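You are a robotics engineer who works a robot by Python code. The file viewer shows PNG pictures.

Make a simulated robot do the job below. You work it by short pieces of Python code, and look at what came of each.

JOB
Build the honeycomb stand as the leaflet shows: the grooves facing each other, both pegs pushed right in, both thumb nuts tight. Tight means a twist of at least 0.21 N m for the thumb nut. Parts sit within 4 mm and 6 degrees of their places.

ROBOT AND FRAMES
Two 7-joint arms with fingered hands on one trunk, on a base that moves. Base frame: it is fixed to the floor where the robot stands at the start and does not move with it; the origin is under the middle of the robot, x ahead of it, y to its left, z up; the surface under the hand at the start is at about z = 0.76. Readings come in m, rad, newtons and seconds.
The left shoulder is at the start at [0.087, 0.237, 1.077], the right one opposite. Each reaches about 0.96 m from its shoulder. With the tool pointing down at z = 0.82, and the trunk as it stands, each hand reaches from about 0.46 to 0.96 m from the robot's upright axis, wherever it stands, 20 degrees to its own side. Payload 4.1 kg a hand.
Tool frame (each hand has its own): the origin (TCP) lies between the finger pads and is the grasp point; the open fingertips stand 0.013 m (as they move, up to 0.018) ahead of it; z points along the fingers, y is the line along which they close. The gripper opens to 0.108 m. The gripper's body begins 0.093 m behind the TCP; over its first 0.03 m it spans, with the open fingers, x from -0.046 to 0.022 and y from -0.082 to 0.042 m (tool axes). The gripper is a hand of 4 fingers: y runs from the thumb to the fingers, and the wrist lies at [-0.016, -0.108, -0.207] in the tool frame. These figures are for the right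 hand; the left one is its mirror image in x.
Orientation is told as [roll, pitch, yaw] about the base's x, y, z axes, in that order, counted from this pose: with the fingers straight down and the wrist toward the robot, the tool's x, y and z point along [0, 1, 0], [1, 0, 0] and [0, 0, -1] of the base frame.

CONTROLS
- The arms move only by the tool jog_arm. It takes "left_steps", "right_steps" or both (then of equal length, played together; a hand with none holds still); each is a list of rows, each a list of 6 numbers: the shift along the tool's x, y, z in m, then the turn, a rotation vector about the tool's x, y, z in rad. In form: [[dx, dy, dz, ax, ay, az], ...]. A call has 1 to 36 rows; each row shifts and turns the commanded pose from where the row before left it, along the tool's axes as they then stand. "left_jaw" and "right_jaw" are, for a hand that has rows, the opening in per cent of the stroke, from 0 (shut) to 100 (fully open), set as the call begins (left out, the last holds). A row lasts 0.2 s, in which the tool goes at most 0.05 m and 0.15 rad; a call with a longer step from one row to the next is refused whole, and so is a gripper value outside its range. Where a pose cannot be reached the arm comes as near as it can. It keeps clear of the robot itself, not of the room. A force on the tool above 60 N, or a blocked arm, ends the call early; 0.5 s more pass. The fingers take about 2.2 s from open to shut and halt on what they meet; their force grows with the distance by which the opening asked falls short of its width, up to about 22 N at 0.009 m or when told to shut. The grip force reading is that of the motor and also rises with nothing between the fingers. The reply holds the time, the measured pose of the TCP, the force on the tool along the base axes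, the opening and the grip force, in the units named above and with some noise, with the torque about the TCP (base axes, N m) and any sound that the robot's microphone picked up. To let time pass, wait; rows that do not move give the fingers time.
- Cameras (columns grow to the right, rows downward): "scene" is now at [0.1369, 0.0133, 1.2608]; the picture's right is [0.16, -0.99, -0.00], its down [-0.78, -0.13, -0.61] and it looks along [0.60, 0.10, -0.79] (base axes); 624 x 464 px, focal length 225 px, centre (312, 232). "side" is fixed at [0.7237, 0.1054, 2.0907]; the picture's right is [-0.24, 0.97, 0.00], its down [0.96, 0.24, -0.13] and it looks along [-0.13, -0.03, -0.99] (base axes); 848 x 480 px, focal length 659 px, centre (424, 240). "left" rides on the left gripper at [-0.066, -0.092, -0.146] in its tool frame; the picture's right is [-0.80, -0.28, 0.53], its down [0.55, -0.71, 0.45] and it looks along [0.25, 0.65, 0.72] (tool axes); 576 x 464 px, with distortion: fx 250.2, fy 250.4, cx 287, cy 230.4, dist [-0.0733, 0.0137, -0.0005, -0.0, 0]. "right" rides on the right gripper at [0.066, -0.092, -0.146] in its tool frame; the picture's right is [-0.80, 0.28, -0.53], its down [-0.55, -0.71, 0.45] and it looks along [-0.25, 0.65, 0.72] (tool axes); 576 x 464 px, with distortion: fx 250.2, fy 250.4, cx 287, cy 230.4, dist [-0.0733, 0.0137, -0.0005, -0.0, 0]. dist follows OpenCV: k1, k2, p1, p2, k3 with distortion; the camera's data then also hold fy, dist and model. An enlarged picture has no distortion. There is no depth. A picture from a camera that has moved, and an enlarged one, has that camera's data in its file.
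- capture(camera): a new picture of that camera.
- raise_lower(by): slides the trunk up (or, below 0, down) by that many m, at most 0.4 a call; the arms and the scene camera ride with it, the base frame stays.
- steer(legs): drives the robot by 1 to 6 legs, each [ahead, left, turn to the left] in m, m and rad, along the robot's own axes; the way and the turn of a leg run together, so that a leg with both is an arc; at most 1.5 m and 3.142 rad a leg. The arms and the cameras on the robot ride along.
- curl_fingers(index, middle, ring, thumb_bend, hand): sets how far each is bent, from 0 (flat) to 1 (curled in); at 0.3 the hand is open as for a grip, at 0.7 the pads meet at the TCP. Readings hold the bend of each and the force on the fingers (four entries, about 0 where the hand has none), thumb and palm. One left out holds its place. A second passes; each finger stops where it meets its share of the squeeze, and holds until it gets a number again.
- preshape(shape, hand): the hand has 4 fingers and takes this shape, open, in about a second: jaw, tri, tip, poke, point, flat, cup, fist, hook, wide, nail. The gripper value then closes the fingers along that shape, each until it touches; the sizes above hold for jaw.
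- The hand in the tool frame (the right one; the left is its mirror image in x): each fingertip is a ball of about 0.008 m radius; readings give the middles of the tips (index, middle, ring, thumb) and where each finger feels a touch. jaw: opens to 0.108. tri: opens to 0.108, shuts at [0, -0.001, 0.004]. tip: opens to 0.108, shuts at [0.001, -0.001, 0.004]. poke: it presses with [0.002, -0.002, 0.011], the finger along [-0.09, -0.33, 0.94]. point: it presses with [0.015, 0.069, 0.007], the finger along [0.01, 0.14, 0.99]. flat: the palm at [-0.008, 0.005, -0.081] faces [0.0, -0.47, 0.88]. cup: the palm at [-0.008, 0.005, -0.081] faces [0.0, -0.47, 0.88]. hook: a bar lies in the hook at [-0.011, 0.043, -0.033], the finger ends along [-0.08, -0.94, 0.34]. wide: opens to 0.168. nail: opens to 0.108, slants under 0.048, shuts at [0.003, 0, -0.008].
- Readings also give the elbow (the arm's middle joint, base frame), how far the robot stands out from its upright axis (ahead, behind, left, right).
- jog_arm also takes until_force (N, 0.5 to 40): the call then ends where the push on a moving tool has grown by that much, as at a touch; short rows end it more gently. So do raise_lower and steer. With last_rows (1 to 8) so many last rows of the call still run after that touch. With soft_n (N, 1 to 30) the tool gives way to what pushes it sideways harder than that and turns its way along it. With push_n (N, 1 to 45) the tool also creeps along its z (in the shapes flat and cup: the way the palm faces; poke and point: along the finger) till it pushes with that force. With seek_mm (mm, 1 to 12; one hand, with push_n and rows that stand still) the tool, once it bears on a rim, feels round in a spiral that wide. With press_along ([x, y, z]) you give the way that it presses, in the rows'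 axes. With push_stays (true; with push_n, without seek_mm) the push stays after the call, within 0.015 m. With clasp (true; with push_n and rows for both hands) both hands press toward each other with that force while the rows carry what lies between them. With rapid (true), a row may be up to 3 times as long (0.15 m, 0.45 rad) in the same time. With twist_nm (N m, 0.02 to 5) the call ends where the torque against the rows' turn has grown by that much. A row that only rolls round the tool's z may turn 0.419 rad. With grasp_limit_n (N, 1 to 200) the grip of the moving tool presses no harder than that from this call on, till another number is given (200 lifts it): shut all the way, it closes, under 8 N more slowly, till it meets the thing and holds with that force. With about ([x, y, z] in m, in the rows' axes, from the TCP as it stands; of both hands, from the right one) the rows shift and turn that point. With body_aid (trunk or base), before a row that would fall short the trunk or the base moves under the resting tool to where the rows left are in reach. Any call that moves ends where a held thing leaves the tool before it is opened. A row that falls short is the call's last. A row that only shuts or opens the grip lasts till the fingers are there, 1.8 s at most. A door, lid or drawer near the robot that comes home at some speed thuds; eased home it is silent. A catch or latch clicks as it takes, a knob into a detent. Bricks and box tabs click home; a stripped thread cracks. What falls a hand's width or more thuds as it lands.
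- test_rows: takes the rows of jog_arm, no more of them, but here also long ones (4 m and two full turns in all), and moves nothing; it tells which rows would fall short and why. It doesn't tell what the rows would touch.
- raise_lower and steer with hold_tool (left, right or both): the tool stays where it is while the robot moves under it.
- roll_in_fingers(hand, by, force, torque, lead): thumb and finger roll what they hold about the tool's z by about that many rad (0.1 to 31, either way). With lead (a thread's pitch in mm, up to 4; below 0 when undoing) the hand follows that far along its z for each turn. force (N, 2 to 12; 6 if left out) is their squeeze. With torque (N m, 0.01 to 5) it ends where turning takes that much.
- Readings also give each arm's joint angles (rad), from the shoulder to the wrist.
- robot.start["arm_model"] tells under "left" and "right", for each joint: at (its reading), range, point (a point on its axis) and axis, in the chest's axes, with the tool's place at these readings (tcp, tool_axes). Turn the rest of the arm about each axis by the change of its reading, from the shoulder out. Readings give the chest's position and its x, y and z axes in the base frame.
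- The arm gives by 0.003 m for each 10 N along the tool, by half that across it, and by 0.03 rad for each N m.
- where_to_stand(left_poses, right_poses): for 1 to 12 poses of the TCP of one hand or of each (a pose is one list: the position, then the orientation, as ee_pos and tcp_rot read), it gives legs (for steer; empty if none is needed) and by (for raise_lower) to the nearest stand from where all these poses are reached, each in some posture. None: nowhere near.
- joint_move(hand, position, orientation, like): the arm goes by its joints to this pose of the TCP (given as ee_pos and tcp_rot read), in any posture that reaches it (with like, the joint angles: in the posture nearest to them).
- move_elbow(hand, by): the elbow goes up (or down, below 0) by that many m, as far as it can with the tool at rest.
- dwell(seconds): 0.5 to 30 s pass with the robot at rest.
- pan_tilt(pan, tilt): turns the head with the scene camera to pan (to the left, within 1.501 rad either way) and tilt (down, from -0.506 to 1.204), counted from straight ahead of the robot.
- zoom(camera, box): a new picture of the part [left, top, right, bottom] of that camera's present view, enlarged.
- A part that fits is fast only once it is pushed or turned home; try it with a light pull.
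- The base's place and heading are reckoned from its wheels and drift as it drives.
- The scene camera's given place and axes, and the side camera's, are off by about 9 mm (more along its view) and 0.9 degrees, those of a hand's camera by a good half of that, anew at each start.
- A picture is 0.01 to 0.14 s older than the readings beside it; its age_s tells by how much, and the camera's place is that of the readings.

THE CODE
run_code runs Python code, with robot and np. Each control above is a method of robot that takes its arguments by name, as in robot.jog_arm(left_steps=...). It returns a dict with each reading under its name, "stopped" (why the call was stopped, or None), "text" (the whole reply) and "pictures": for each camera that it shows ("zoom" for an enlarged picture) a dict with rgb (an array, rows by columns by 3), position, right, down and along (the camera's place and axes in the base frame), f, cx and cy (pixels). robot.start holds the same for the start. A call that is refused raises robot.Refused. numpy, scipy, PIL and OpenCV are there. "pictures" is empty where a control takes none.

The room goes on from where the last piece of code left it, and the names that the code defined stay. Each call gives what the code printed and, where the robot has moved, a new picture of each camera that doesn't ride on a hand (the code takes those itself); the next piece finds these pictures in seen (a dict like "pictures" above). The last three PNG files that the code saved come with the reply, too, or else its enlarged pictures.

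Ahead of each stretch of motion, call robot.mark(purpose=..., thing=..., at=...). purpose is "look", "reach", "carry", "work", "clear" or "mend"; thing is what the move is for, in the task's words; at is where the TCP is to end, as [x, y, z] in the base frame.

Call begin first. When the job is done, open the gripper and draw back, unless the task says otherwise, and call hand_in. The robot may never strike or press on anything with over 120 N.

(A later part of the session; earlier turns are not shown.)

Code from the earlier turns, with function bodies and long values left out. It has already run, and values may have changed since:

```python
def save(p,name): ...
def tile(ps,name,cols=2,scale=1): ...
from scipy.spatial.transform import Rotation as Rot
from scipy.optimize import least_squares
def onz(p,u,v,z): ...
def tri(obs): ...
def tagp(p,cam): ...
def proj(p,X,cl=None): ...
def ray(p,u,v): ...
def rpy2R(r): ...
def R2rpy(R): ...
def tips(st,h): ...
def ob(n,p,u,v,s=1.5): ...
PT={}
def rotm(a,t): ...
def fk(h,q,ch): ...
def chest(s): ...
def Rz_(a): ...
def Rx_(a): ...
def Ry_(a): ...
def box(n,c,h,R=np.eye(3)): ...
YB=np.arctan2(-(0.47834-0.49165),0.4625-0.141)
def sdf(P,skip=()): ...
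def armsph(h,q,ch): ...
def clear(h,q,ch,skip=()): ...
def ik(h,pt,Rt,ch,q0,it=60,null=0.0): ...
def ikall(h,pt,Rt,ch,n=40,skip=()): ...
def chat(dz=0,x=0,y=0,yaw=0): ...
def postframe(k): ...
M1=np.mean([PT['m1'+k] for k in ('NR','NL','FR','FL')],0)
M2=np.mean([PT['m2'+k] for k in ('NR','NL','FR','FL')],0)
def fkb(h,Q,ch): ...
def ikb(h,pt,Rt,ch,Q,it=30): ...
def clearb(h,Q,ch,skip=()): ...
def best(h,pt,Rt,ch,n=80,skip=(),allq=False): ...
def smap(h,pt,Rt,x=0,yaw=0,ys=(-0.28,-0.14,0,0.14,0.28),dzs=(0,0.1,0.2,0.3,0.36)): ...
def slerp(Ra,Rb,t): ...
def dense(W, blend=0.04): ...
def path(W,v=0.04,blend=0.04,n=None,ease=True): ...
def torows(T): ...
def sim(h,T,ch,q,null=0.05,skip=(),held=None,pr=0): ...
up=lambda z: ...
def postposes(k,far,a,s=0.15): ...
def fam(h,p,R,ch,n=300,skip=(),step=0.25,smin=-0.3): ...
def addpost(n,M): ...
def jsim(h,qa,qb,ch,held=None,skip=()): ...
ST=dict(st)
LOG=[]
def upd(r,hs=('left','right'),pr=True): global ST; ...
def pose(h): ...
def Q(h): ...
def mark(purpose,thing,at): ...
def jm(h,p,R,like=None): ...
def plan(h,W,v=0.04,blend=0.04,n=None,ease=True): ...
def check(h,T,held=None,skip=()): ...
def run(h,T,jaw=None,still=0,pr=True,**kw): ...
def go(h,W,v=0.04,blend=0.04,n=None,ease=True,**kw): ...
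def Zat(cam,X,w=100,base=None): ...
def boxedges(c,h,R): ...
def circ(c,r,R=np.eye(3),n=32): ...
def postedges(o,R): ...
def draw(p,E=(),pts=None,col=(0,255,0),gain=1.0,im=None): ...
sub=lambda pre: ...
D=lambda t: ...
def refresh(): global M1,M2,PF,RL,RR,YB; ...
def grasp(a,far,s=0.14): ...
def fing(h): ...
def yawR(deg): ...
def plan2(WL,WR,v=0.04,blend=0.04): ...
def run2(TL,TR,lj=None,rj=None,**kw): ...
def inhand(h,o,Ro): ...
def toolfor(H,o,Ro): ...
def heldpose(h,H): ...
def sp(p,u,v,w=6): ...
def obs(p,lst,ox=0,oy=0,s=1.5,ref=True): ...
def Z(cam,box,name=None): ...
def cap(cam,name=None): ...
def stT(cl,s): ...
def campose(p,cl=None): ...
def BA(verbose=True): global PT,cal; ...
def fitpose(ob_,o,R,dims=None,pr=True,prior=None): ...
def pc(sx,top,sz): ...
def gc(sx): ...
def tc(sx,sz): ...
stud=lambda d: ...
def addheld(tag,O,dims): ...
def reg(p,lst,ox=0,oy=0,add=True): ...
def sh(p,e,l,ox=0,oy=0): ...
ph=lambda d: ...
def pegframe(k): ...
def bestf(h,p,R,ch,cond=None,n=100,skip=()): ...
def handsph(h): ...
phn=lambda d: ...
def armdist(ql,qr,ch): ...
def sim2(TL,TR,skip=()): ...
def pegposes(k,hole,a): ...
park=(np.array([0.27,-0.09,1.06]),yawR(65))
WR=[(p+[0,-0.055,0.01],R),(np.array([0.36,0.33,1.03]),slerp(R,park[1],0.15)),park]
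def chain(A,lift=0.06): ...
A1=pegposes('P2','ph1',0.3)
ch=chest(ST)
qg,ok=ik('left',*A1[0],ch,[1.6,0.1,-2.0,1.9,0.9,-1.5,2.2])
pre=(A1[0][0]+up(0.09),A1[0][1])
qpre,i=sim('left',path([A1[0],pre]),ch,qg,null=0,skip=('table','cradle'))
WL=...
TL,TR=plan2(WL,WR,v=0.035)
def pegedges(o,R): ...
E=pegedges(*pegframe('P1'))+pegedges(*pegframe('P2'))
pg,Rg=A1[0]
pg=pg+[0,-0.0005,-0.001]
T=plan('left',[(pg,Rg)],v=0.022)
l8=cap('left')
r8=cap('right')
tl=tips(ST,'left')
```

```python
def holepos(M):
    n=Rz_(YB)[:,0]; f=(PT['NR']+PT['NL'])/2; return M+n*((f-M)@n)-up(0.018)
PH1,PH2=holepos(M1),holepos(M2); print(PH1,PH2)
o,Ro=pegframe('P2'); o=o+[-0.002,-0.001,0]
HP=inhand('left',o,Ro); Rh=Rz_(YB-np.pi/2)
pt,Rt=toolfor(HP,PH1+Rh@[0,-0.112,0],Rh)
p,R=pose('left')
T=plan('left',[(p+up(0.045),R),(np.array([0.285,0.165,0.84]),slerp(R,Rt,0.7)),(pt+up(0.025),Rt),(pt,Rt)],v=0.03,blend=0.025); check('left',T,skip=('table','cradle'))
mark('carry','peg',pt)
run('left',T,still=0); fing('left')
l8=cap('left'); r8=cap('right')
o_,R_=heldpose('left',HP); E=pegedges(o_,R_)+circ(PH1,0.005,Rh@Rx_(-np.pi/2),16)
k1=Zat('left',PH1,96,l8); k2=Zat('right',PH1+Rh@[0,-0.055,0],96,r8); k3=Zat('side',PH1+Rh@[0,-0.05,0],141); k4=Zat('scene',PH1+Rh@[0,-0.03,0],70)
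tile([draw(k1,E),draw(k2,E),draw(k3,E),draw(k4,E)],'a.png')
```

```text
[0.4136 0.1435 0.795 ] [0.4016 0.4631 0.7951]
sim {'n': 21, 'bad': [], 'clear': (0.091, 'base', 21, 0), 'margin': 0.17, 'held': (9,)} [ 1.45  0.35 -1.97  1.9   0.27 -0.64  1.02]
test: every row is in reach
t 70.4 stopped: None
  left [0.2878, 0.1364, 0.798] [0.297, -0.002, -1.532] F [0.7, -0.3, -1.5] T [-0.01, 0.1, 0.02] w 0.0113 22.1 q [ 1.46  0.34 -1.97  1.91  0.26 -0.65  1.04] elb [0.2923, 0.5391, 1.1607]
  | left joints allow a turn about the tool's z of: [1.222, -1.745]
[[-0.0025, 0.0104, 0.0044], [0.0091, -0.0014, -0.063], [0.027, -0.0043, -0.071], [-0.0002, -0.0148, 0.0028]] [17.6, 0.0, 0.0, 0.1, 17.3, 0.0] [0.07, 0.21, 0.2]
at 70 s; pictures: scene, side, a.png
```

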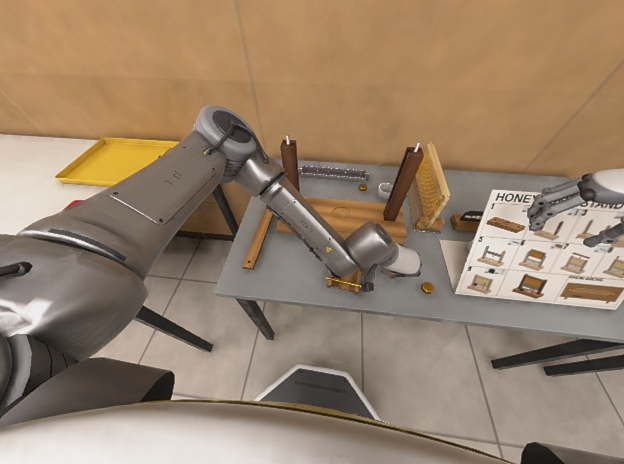

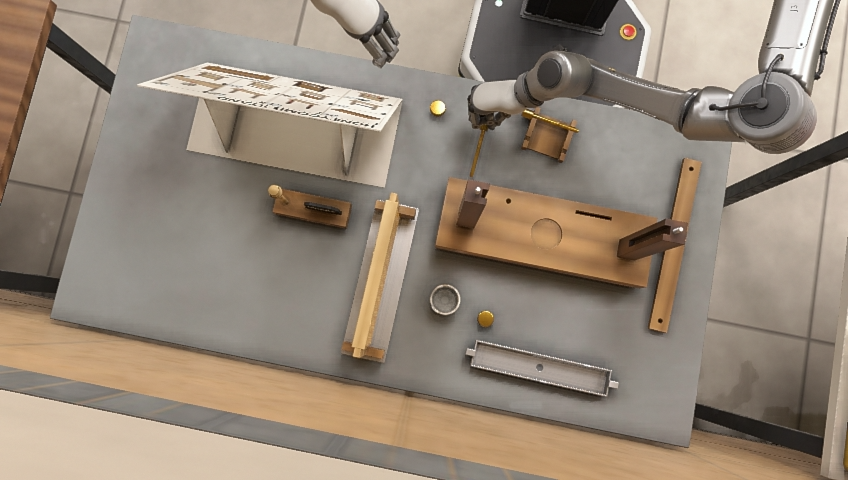

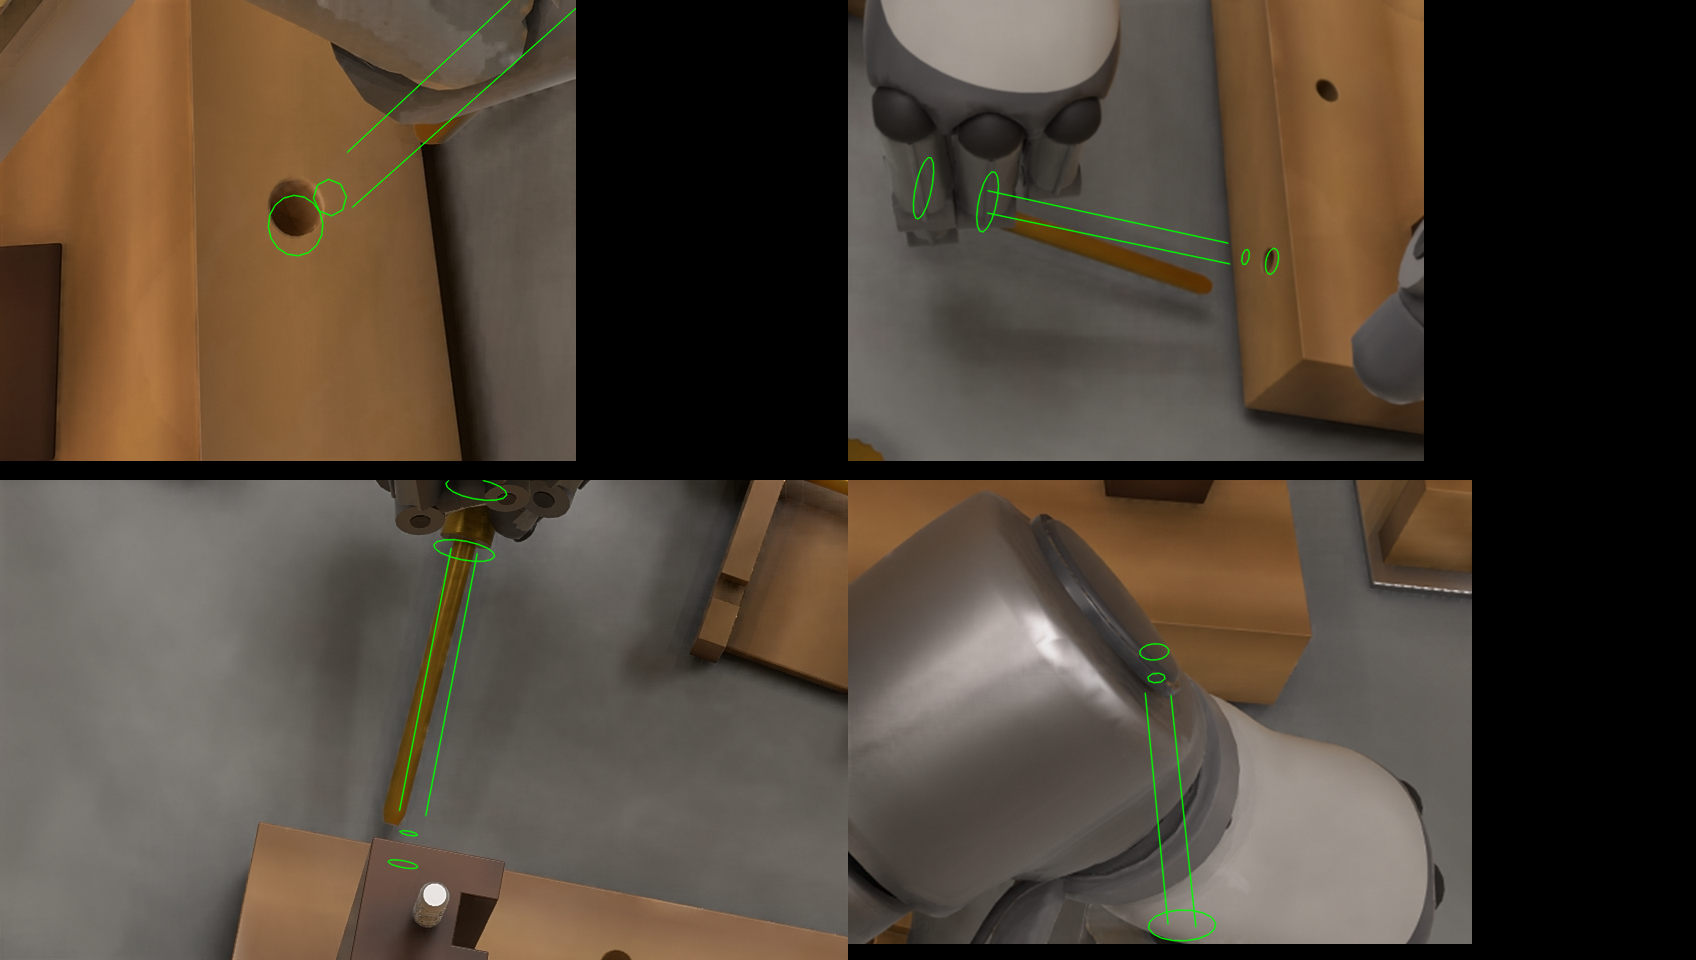

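```python
r9=robot.capture(camera='right'); print(r9['text'][:100])
j2=Zat('right',PH1+Rh@[0,-0.055,0],96); j3=Zat('side',PH1+Rh@[0,-0.065,0],141); j1=Zat('left',PH1+Rh@[0,-0.01,0],96)
tile([draw(k2,gain=1.4),draw(j2,gain=1.4),draw(j1,gain=1.4),draw(j3,gain=1.4)],'a.png')
print(tri([(k2,1212-848,288),(k3,393,823-480)]),tri([(k2,1212-848,288),(k3,393,823-480),(k1,427,134)]))
```

```text
taken
(array([0.3968, 0.1373, 0.7776]), [0.0005, 0.0005]) (array([0.3964, 0.1365, 0.7783]), [0.0002, 0.0012, 0.0011])
at 70 s; pictures: a.png
```

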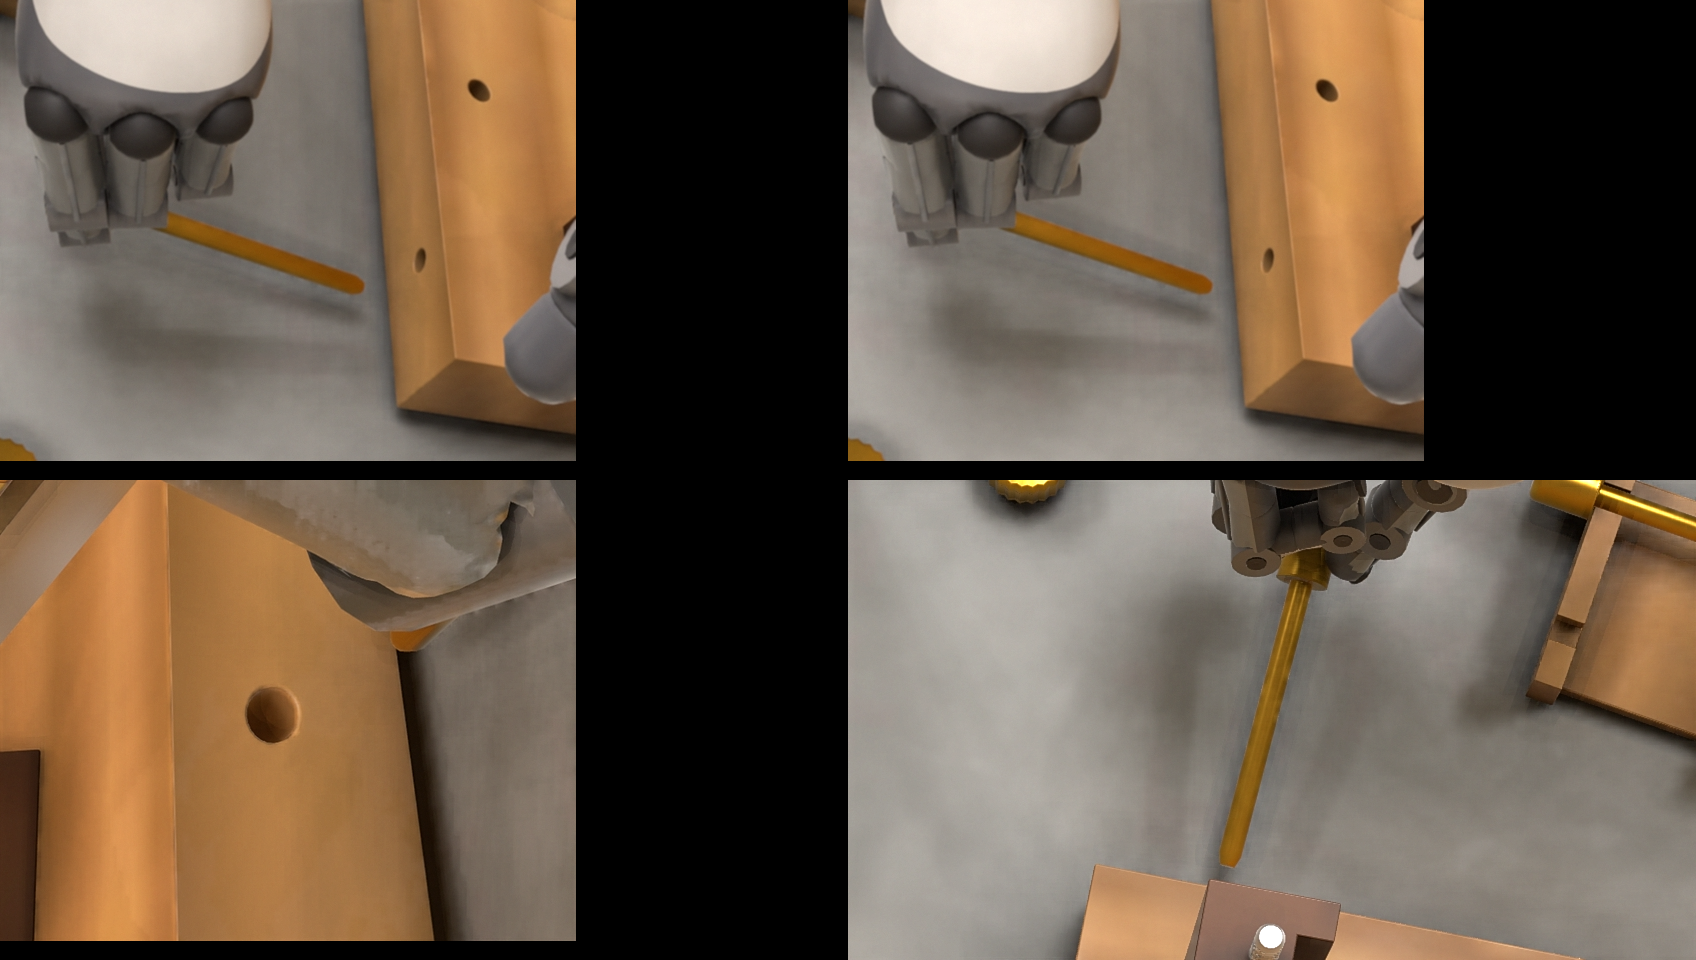

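```python
def regp(p,X,u,v):
    e=proj(p,X)-[u,v]; print(p['cam'],'reg mm',(e*np.linalg.norm(X-p['position'])/p['f']*1000).round(1)); return e
def fitpeg(tipobs,neckobs,lineobs,o,R,L=0.1):
    def f(x):
        n=o+x[:3]; d=Rot.from_rotvec([x[3],x[4],x[5]]).as_matrix()@R[:,1]; t=n+d*L; r=[]
        for X,ll in ((t,tipobs),(n,neckobs)):
            for p,u,v in ll: r+=list((proj(p,X)-[u,v])*np.linalg.norm(X-p['position'])/p['f']*1000)
        for p,u,v in lineobs:
            a,b=proj(p,n),proj(p,t); w=(b-a)/np.linalg.norm(b-a); r.append((w[0]*(v-a[1])-w[1]*(u-a[0]))*np.linalg.norm(n-p['position'])/p['f']*1000)
        return np.r_[r,x[:3]/0.004,x[3:]/0.3]
    s=least_squares(f,np.zeros(6),x_scale=0.01); x=s.x
    Rn=Rot.from_rotvec(x[3:]).as_matrix()@R; print('shift',x[:3],'deg',np.degrees(x[3:]).round(1),'res',s.fun[:-6].round(1)); return o+x[:3],Rn
eL=regp(j1,PH1,273,714-480); eR=regp(j2,PH1,420,260); eS=regp(j3,PT['NR'],1095-848,865-480)
S_=lambda p,e,u,v:(p,u+e[0],v+e[1])
o2,R2=fitpeg([S_(j1,eL,404,638-480),S_(j2,eR,363,287),S_(j3,eS,1229-848,866-480)],[S_(j3,eS,1301-848,583-480)],[S_(j2,eR,167,222)],o_,R_)
print(o2,o2+R2[:,1]*0.1-PH1,R2[:,1])
def level(R2,d):  # smallest turn that lays the peg along d
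    a=np.cross(R2[:,1],d); return rotm(a,np.arcsin(np.linalg.norm(a)))@R2
dpeg=Rh[:,1]; HP=inhand('left',o2,R2); Rl=level(R2,dpeg)
pt,Rt=toolfor(HP,PH1-dpeg*0.104,Rl); print(R2rpy(Rt))
T=plan('left',[(pt,Rt)],v=0.012); check('left',T,skip=('table','cradle'))
run('left',T); fing('left')
o_,R_=heldpose('left',HP); E=pegedges(o_,R_)
j2=Zat('right',PH1+Rh@[0,-0.04,0],80); j3=Zat('side',PH1+Rh@[0,-0.055,0],141); j1=Zat('left',PH1+Rh@[0,-0.01,0],80)
tile([draw(j1,gain=1.4),draw(j2,gain=1.4),draw(j3,gain=1.4)],'a.png')
```

```text
left reg mm [-0.2  3.6]
right reg mm [1.3 0.3]
side reg mm [-0.  -0.2]
shift [-0.0045 -0.0006 -0.0035] deg [-0.3  7.4 -2.9] res [-0.2 -0.1 -0.6 -0.4 -0.5  0.6 -0.3  0.   0.6]
[0.2982 0.139  0.7909] [-0.0163 -0.0061 -0.0171] [ 0.9914 -0.0165 -0.13  ]
[ 0.4274 -0.0057 -1.4786]
sim {'n': 7, 'bad': [], 'clear': (0.119, 'postL', 6, 0), 'margin': 0.59, 'held': (9,)} [ 1.43  0.32 -1.97  1.9   0.17 -0.8   1.06]
test: every row is in reach
t 72.0 stopped: None
  left [0.2995, 0.1372, 0.8024] [0.426, -0.008, -1.478] F [0.6, 0.4, -0.9] T [-0.03, -0.01, -0.02] w 0.0112 21.9 q [ 1.45  0.32 -1.98  1.93  0.17 -0.81  1.08] elb [0.2906, 0.5366, 1.154]
  | left joints allow a turn about the tool's z of: [1.047, -1.92]
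[[-0.0005, 0.0103, 0.0039], [0.0091, -0.0014, -0.063], [0.027, -0.0043, -0.071], [0.0, -0.0141, 0.002]] [19.6, 0.1, 0.0, 0.0, 19.1, 0.0] [0.07, 0.21, 0.2]
at 72 s; pictures: scene, side, a.png
```

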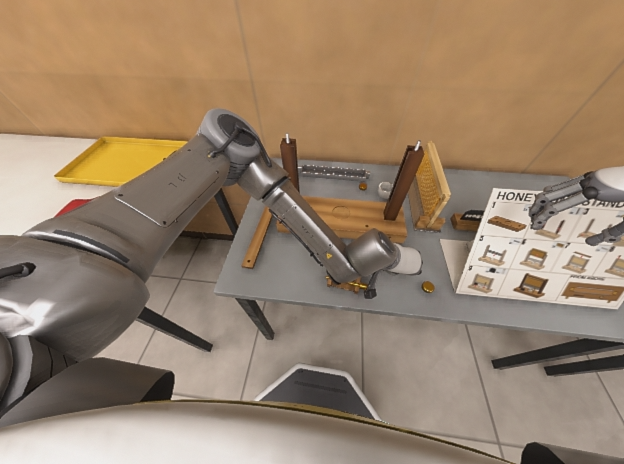

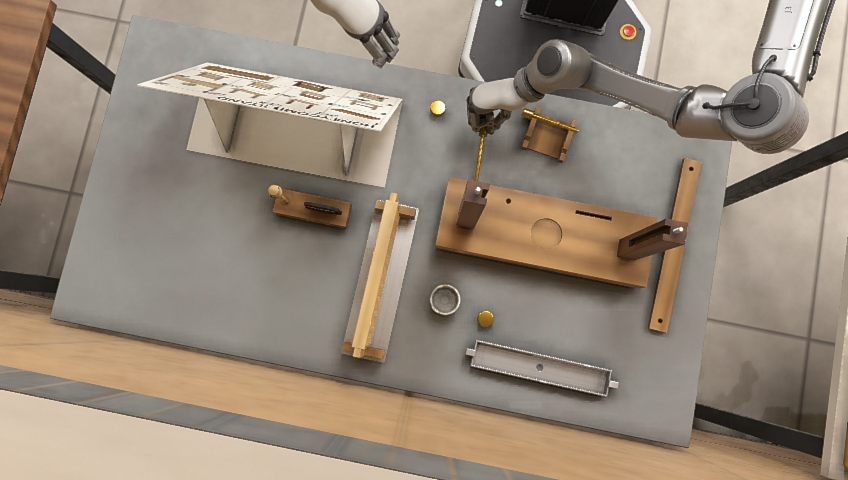

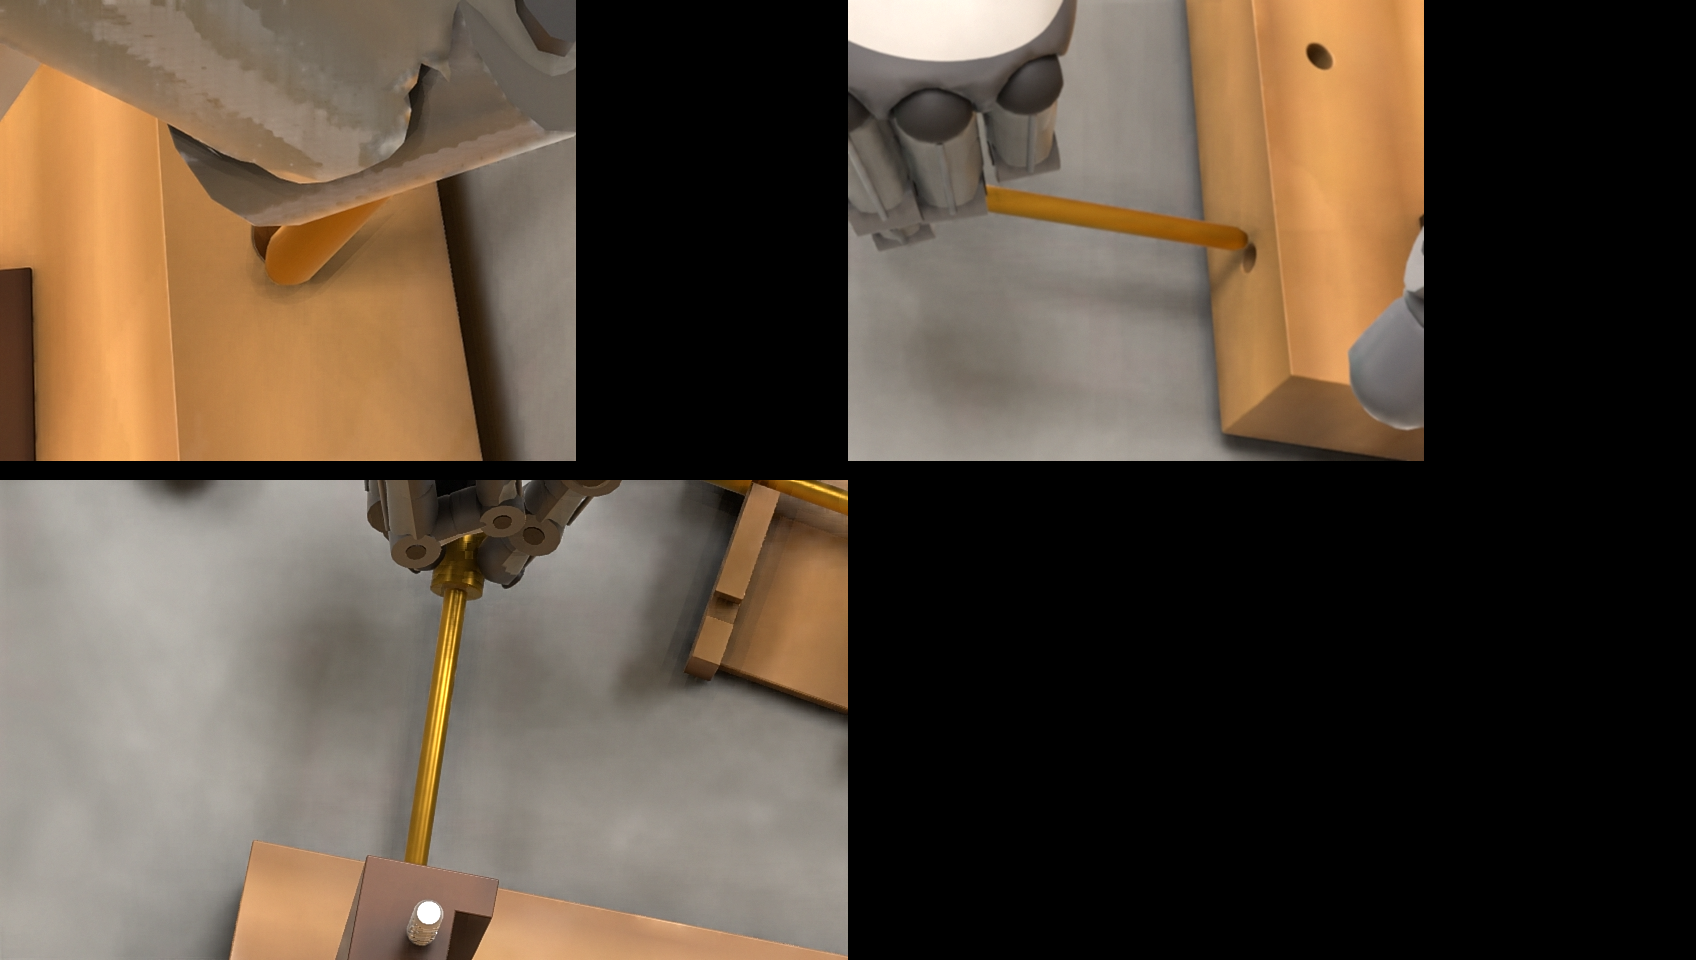

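```python
print(proj(j1,PH1))
eR=regp(j2,PH1,1249-848,258); eS=regp(j3,PT['NR'],253,840-480); eL=regp(j1,PH1,282,235)
o2,R2=fitpeg([S_(j1,eL,286,263),S_(j2,eR,1247-848,240)],[S_(j3,eS,456,590-480)],[S_(j2,eR,990-848,199),S_(j3,eS,417,862-480)],o_,R_)
print(o2,o2+R2[:,1]*0.1-PH1,R2[:,1],dpeg)
print([ (l['time'],l['left_force'],l['left_fingertips'][0],l['left_fingertips'][3]) for l in LOG[-3:]])
save(draw(Zat('left',PH1+Rh@[0,-0.005,0],40),gain=1.4),'a.png')
```

```text
[271.6393 254.8706]
right reg mm [1.5 0.2]
side reg mm [-0.   0.1]
left reg mm [-1.7  3.3]
shift [ 0.0008  0.0001 -0.0008] deg [ 0.  -0.4  2.4] res [-0.6  0.5 -1.2  0.2 -0.3  0.4  0.4 -0.6]
[0.3113 0.1404 0.7959] [-0.0026  0.005   0.0015] [0.9968 0.0803 0.006 ] [0.9993 0.0375 0.    ]
[(66.0, [-0.2, 0.5, 0.8], [-0.0025, 0.0104, 0.0044], [-0.0002, -0.0148, 0.0028]), (70.4, [0.7, -0.3, -1.5], [-0.0025, 0.0104, 0.0044], [-0.0002, -0.0148, 0.0028]), (72.0, [0.6, 0.4, -0.9], [-0.0005, 0.0103, 0.0039], [0.0, -0.0141, 0.002])]
at 72 s; pictures: a.png
```

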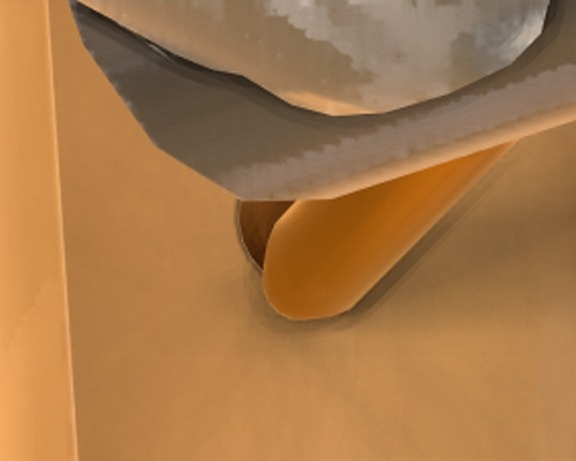

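```python
HP=inhand('left',o2,R2); Rl=level(R2,dpeg)
pt,Rt=toolfor(HP,PH1-dpeg*0.1025,Rl)
go('left',[(pt,Rt)],n=4); fing('left')
o_,R_=heldpose('left',HP)
j2=Zat('right',PH1+Rh@[0,-0.04,0],80); j3=Zat('side',PH1+Rh@[0,-0.055,0],141); j1=Zat('left',PH1+Rh@[0,-0.005,0],60)
tile([draw(j1,gain=1.4),draw(j2,gain=1.4),draw(j3,gain=1.4)],'a.png')
```

```text
t 73.1 stopped: None
  left [0.2975, 0.1371, 0.8009] [0.423, -0.009, -1.521] F [-0.6, 0.0, 0.3] T [0.02, 0.04, -0.01] w 0.0113 22.1 q [ 1.45  0.33 -1.98  1.92  0.16 -0.77  1.06] elb [0.292, 0.537, 1.151]
  | left joints allow a turn about the tool's z of: [1.222, -1.92]
[[-0.0005, 0.0103, 0.0039], [0.0091, -0.0014, -0.063], [0.027, -0.0043, -0.071], [0.0, -0.0141, 0.002]] [19.7, 0.1, 0.0, 0.0, 19.1, 0.0] [0.07, 0.21, 0.2]
at 73 s; pictures: scene, side, a.png
```

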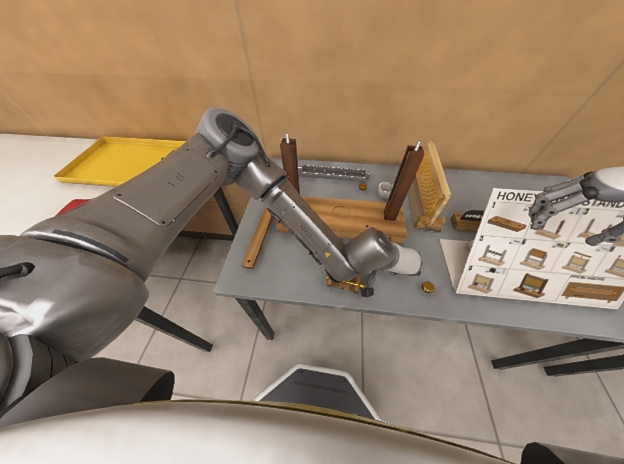

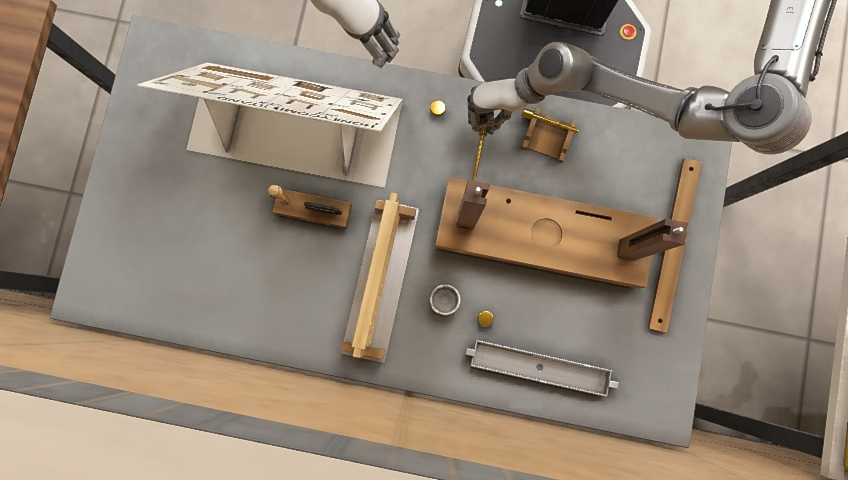

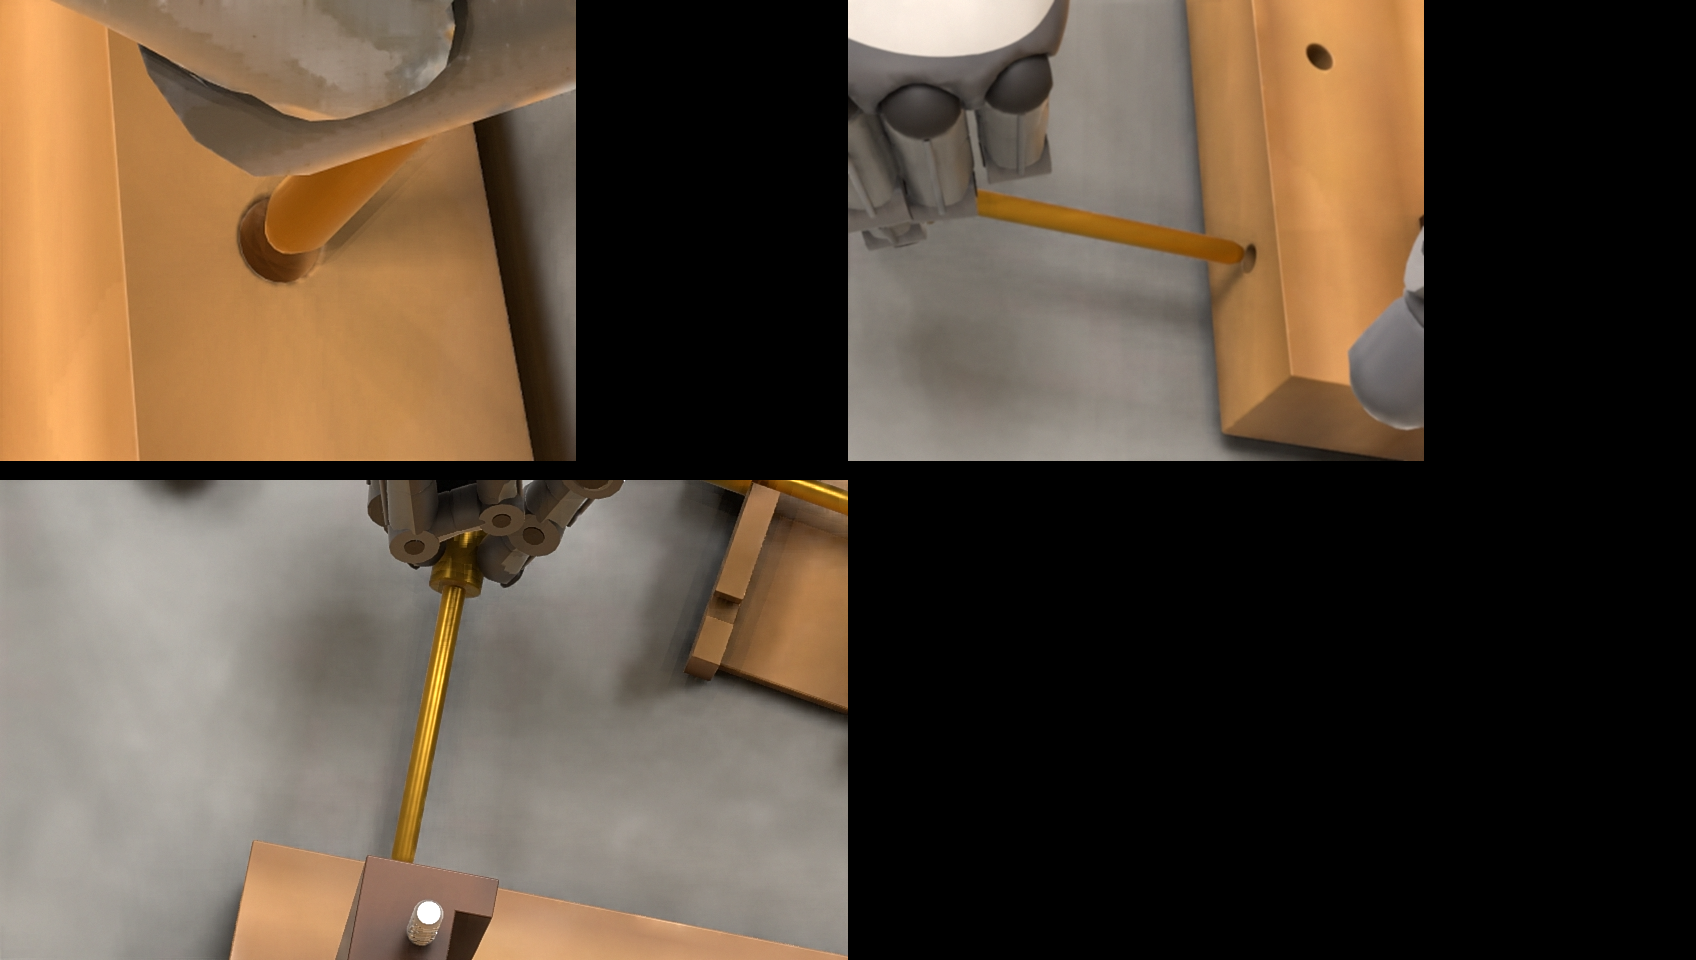

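```python
p,R=pose('left'); p_in0=p.copy()
mark('work','peg',p+dpeg*0.104)
go('left',[(p+dpeg*0.106,R)],v=0.005,ease=False,until_force=5); fing('left')
print('went',(pose('left')[0]-p_in0)@dpeg)
j2=Zat('right',PH1+Rh@[0,-0.02,0],80); j3=Zat('side',PH1+Rh@[0,-0.03,0],141); j1=Zat('left',PH1+Rh@[0,-0.005,0],130)
tile([draw(j1,gain=1.4),draw(j2,(),{'NR':PT['NR']},gain=1.4),draw(j3,(),{'NR':PT['NR']},gain=1.4)],'a.png')
```

```text
t 77.5 stopped: stopped in row 19 (left hand): the force on the tool changed by as much as was asked; the commanded pose now lies on the row's line, as far along as the tool got
  left [0.3842, 0.1397, 0.8006] [0.426, -0.008, -1.517] F [0.7, 0.6, 1.8] T [0.02, 0.0, -0.03] w 0.0122 13.1 q [ 1.48  0.35 -1.98  1.71  0.25 -0.53  0.98] elb [0.2907, 0.5417, 1.1651]
  | left joints allow a turn about the tool's z of: [2.094, -2.269] | stopped in row 19 (left hand): the force on the tool changed by as much as was asked; the commanded pose now lies on the row's line, as far along as the tool got
[[-0.0006, 0.0118, 0.004], [0.0091, -0.0014, -0.063], [0.027, -0.0043, -0.071], [0.0, -0.0152, 0.0025]] [12.0, 0.1, 0.0, 0.0, 11.7, 0.0] [0.07, 0.21, 0.2]
went 0.08673653723297042
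at 78 s; pictures: scene, side, a.png
```

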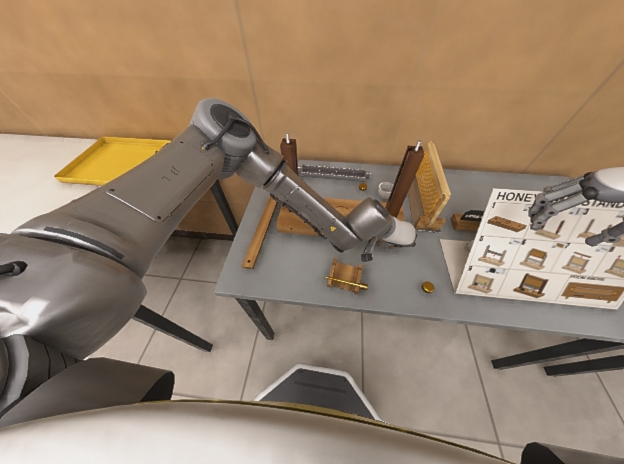

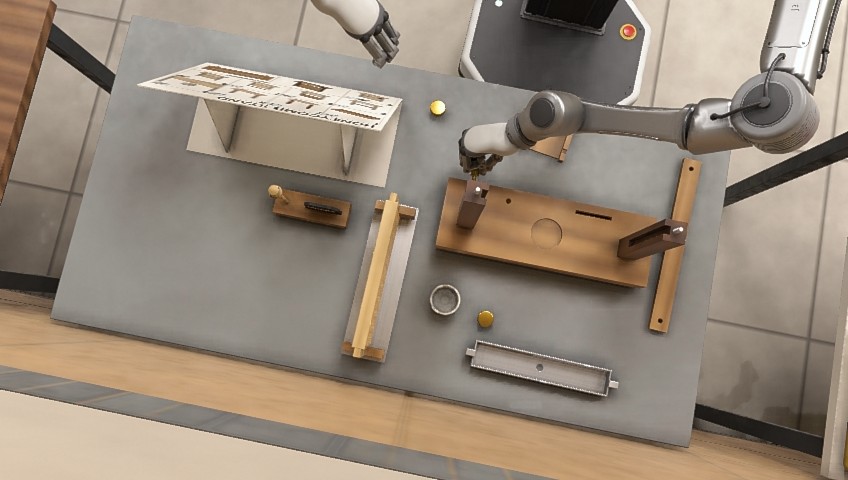

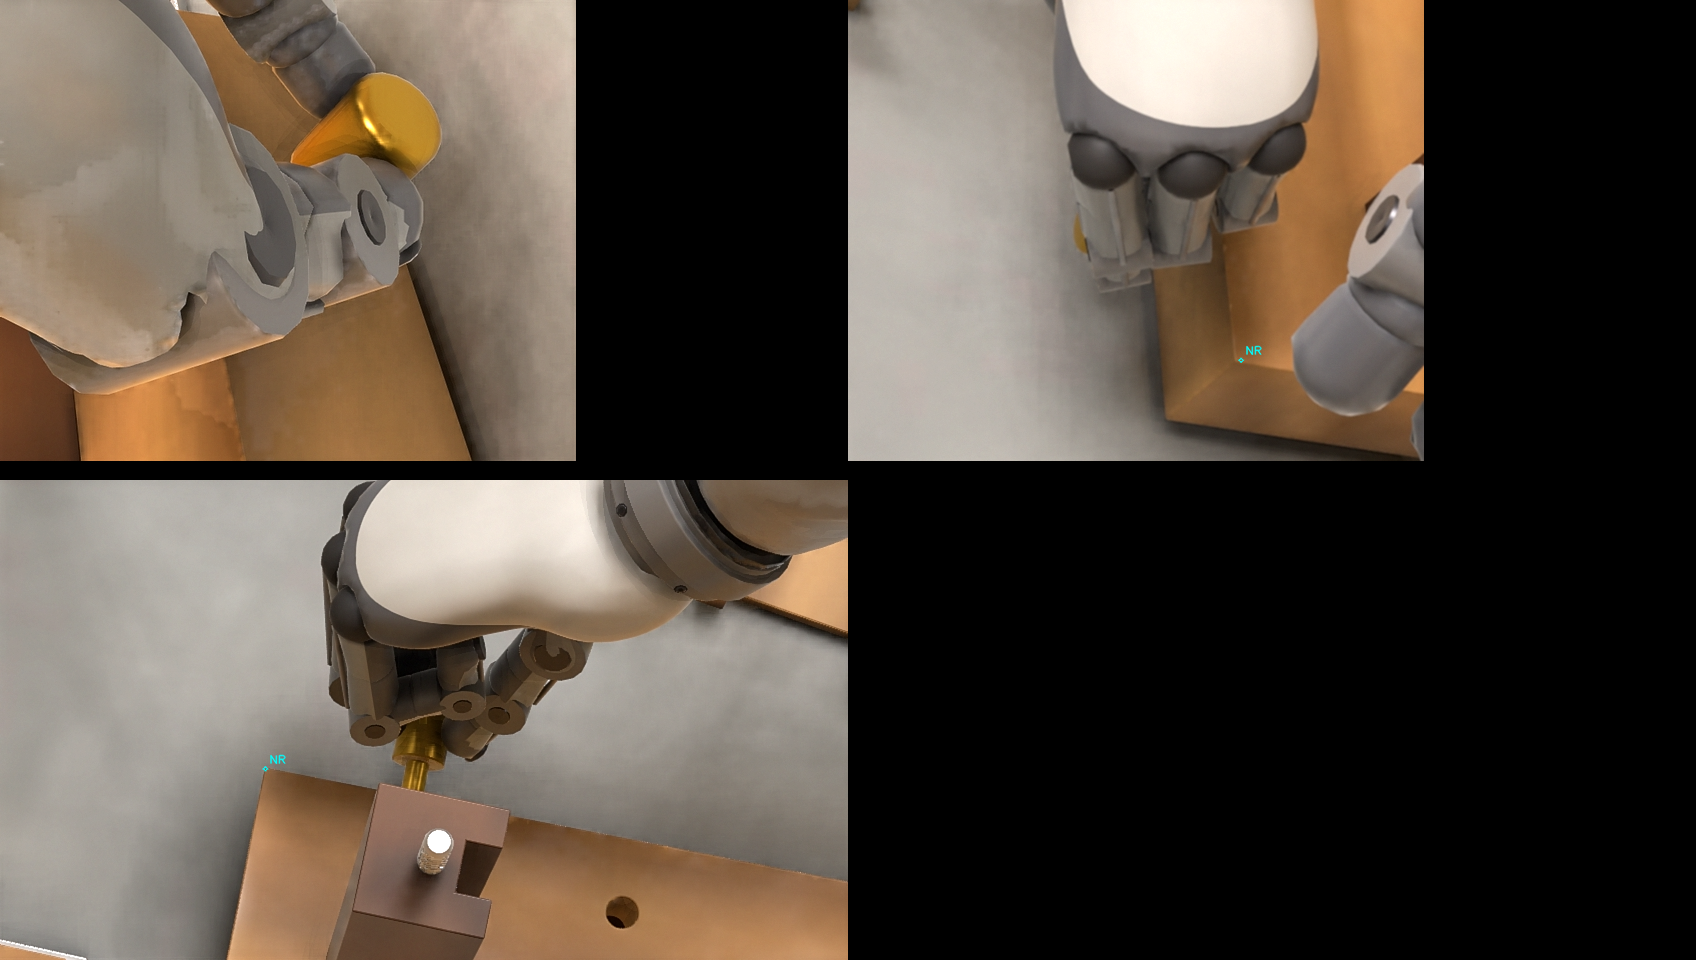

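```python
p,R=pose('left')
go('left',[(p+dpeg*0.008,R)],v=0.002,ease=False,until_force=9,still=0); fing('left')
print('went',(pose('left')[0]-p_in0)@dpeg)
j3=Zat('side',PH1+Rh@[0,-0.0,0],100); j1=Zat('left',PH1+Rh@[0,-0.005,0],130)
tile([draw(j1,gain=1.4),draw(j3,(),{'NR':PT['NR'],'dh':PT['dh']},gain=1.4)],'a.png')
```

```text
t 78.8 stopped: None
  left [0.3896, 0.1398, 0.8013] [0.422, -0.009, -1.522] F [-2.5, 0.2, 2.8] T [0.02, 0.01, -0.02] w 0.0107 22.0 q [ 1.48  0.35 -1.98  1.69  0.26 -0.51  0.97] elb [0.2947, 0.5417, 1.174]
  | left joints allow a turn about the tool's z of: [2.094, -2.269]
[[-0.0004, 0.0109, 0.004], [0.0091, -0.0014, -0.063], [0.027, -0.0043, -0.071], [-0.0003, -0.0141, 0.0027]] [19.3, 0.1, 0.1, 0.1, 19.7, 0.0] [0.07, 0.21, 0.2]
went 0.09213649210691688
at 79 s; pictures: scene, side, a.png
```

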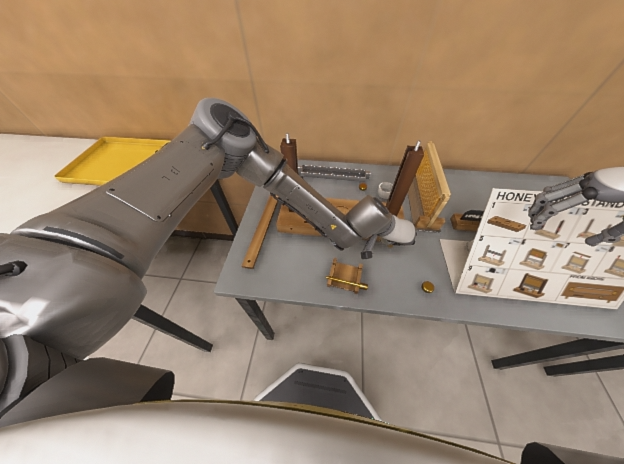

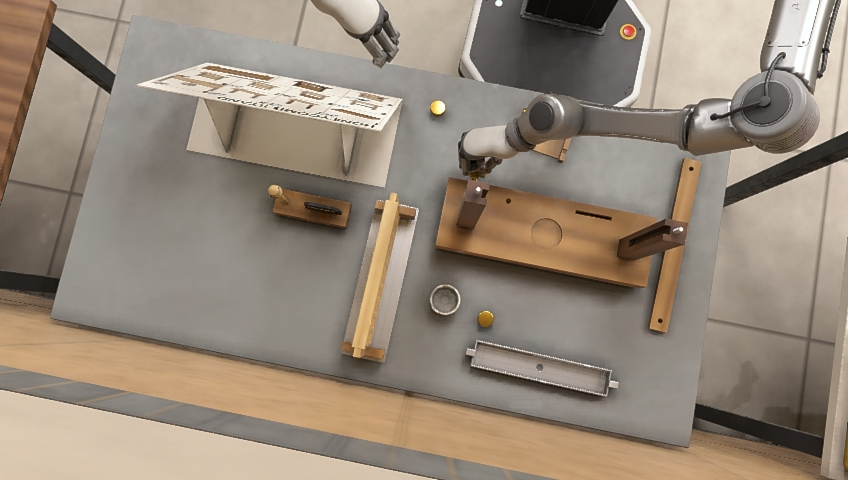

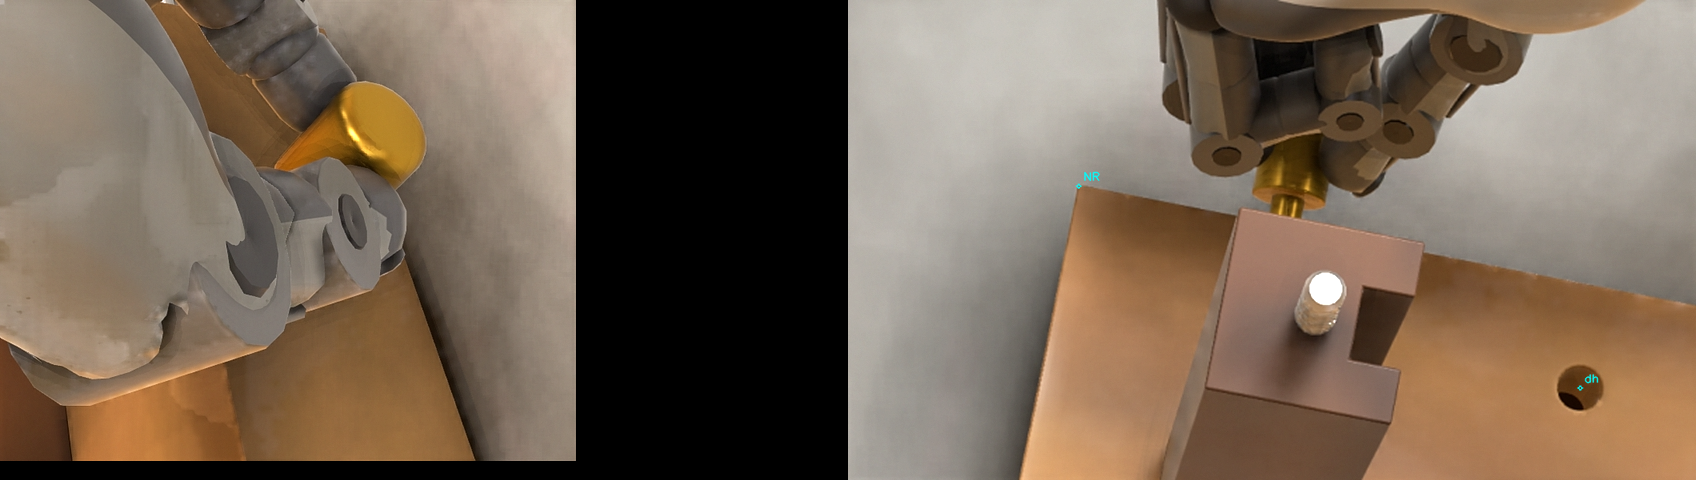

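```python
p,R=pose('left')
go('left',[(p+dpeg*0.016+up(0.0006),R)],v=0.002,ease=False,until_force=6,still=0); fing('left')
print('went',(pose('left')[0]-p_in0)@dpeg)
j3=Zat('side',PH1+Rh@[0,-0.0,0],100); j1=Zat('left',PH1+Rh@[0,-0.005,0],130)
tile([draw(j1,gain=1.4),draw(j3,(),{'NR':PT['NR'],'dh':PT['dh']},gain=1.4)],'a.png')
```

```text
t 81.3 stopped: stopped in row 9 (left hand): the force on the tool changed by as much as was asked; the commanded pose now lies on the row's line, as far along as the tool got
  left [0.3995, 0.1384, 0.8015] [0.415, -0.007, -1.523] F [-2.1, 1.2, 3.4] T [0.02, 0.0, 0.0] w 0.0106 22.4 q [ 1.49  0.35 -1.98  1.66  0.28 -0.47  0.95] elb [0.2908, 0.5407, 1.1723]
  | left joints allow a turn about the tool's z of: [2.094, -2.269] | stopped in row 9 (left hand): the force on the tool changed by as much as was asked; the commanded pose now lies on the row's line, as far along as the tool got
[[-0.0004, 0.0109, 0.004], [0.0091, -0.0014, -0.063], [0.027, -0.0043, -0.071], [-0.0003, -0.0141, 0.0027]] [19.0, 0.1, 0.0, 0.1, 19.9, 0.0] [0.07, 0.21, 0.2]
went 0.10197708199762534
at 81 s; pictures: scene, side, a.png
```

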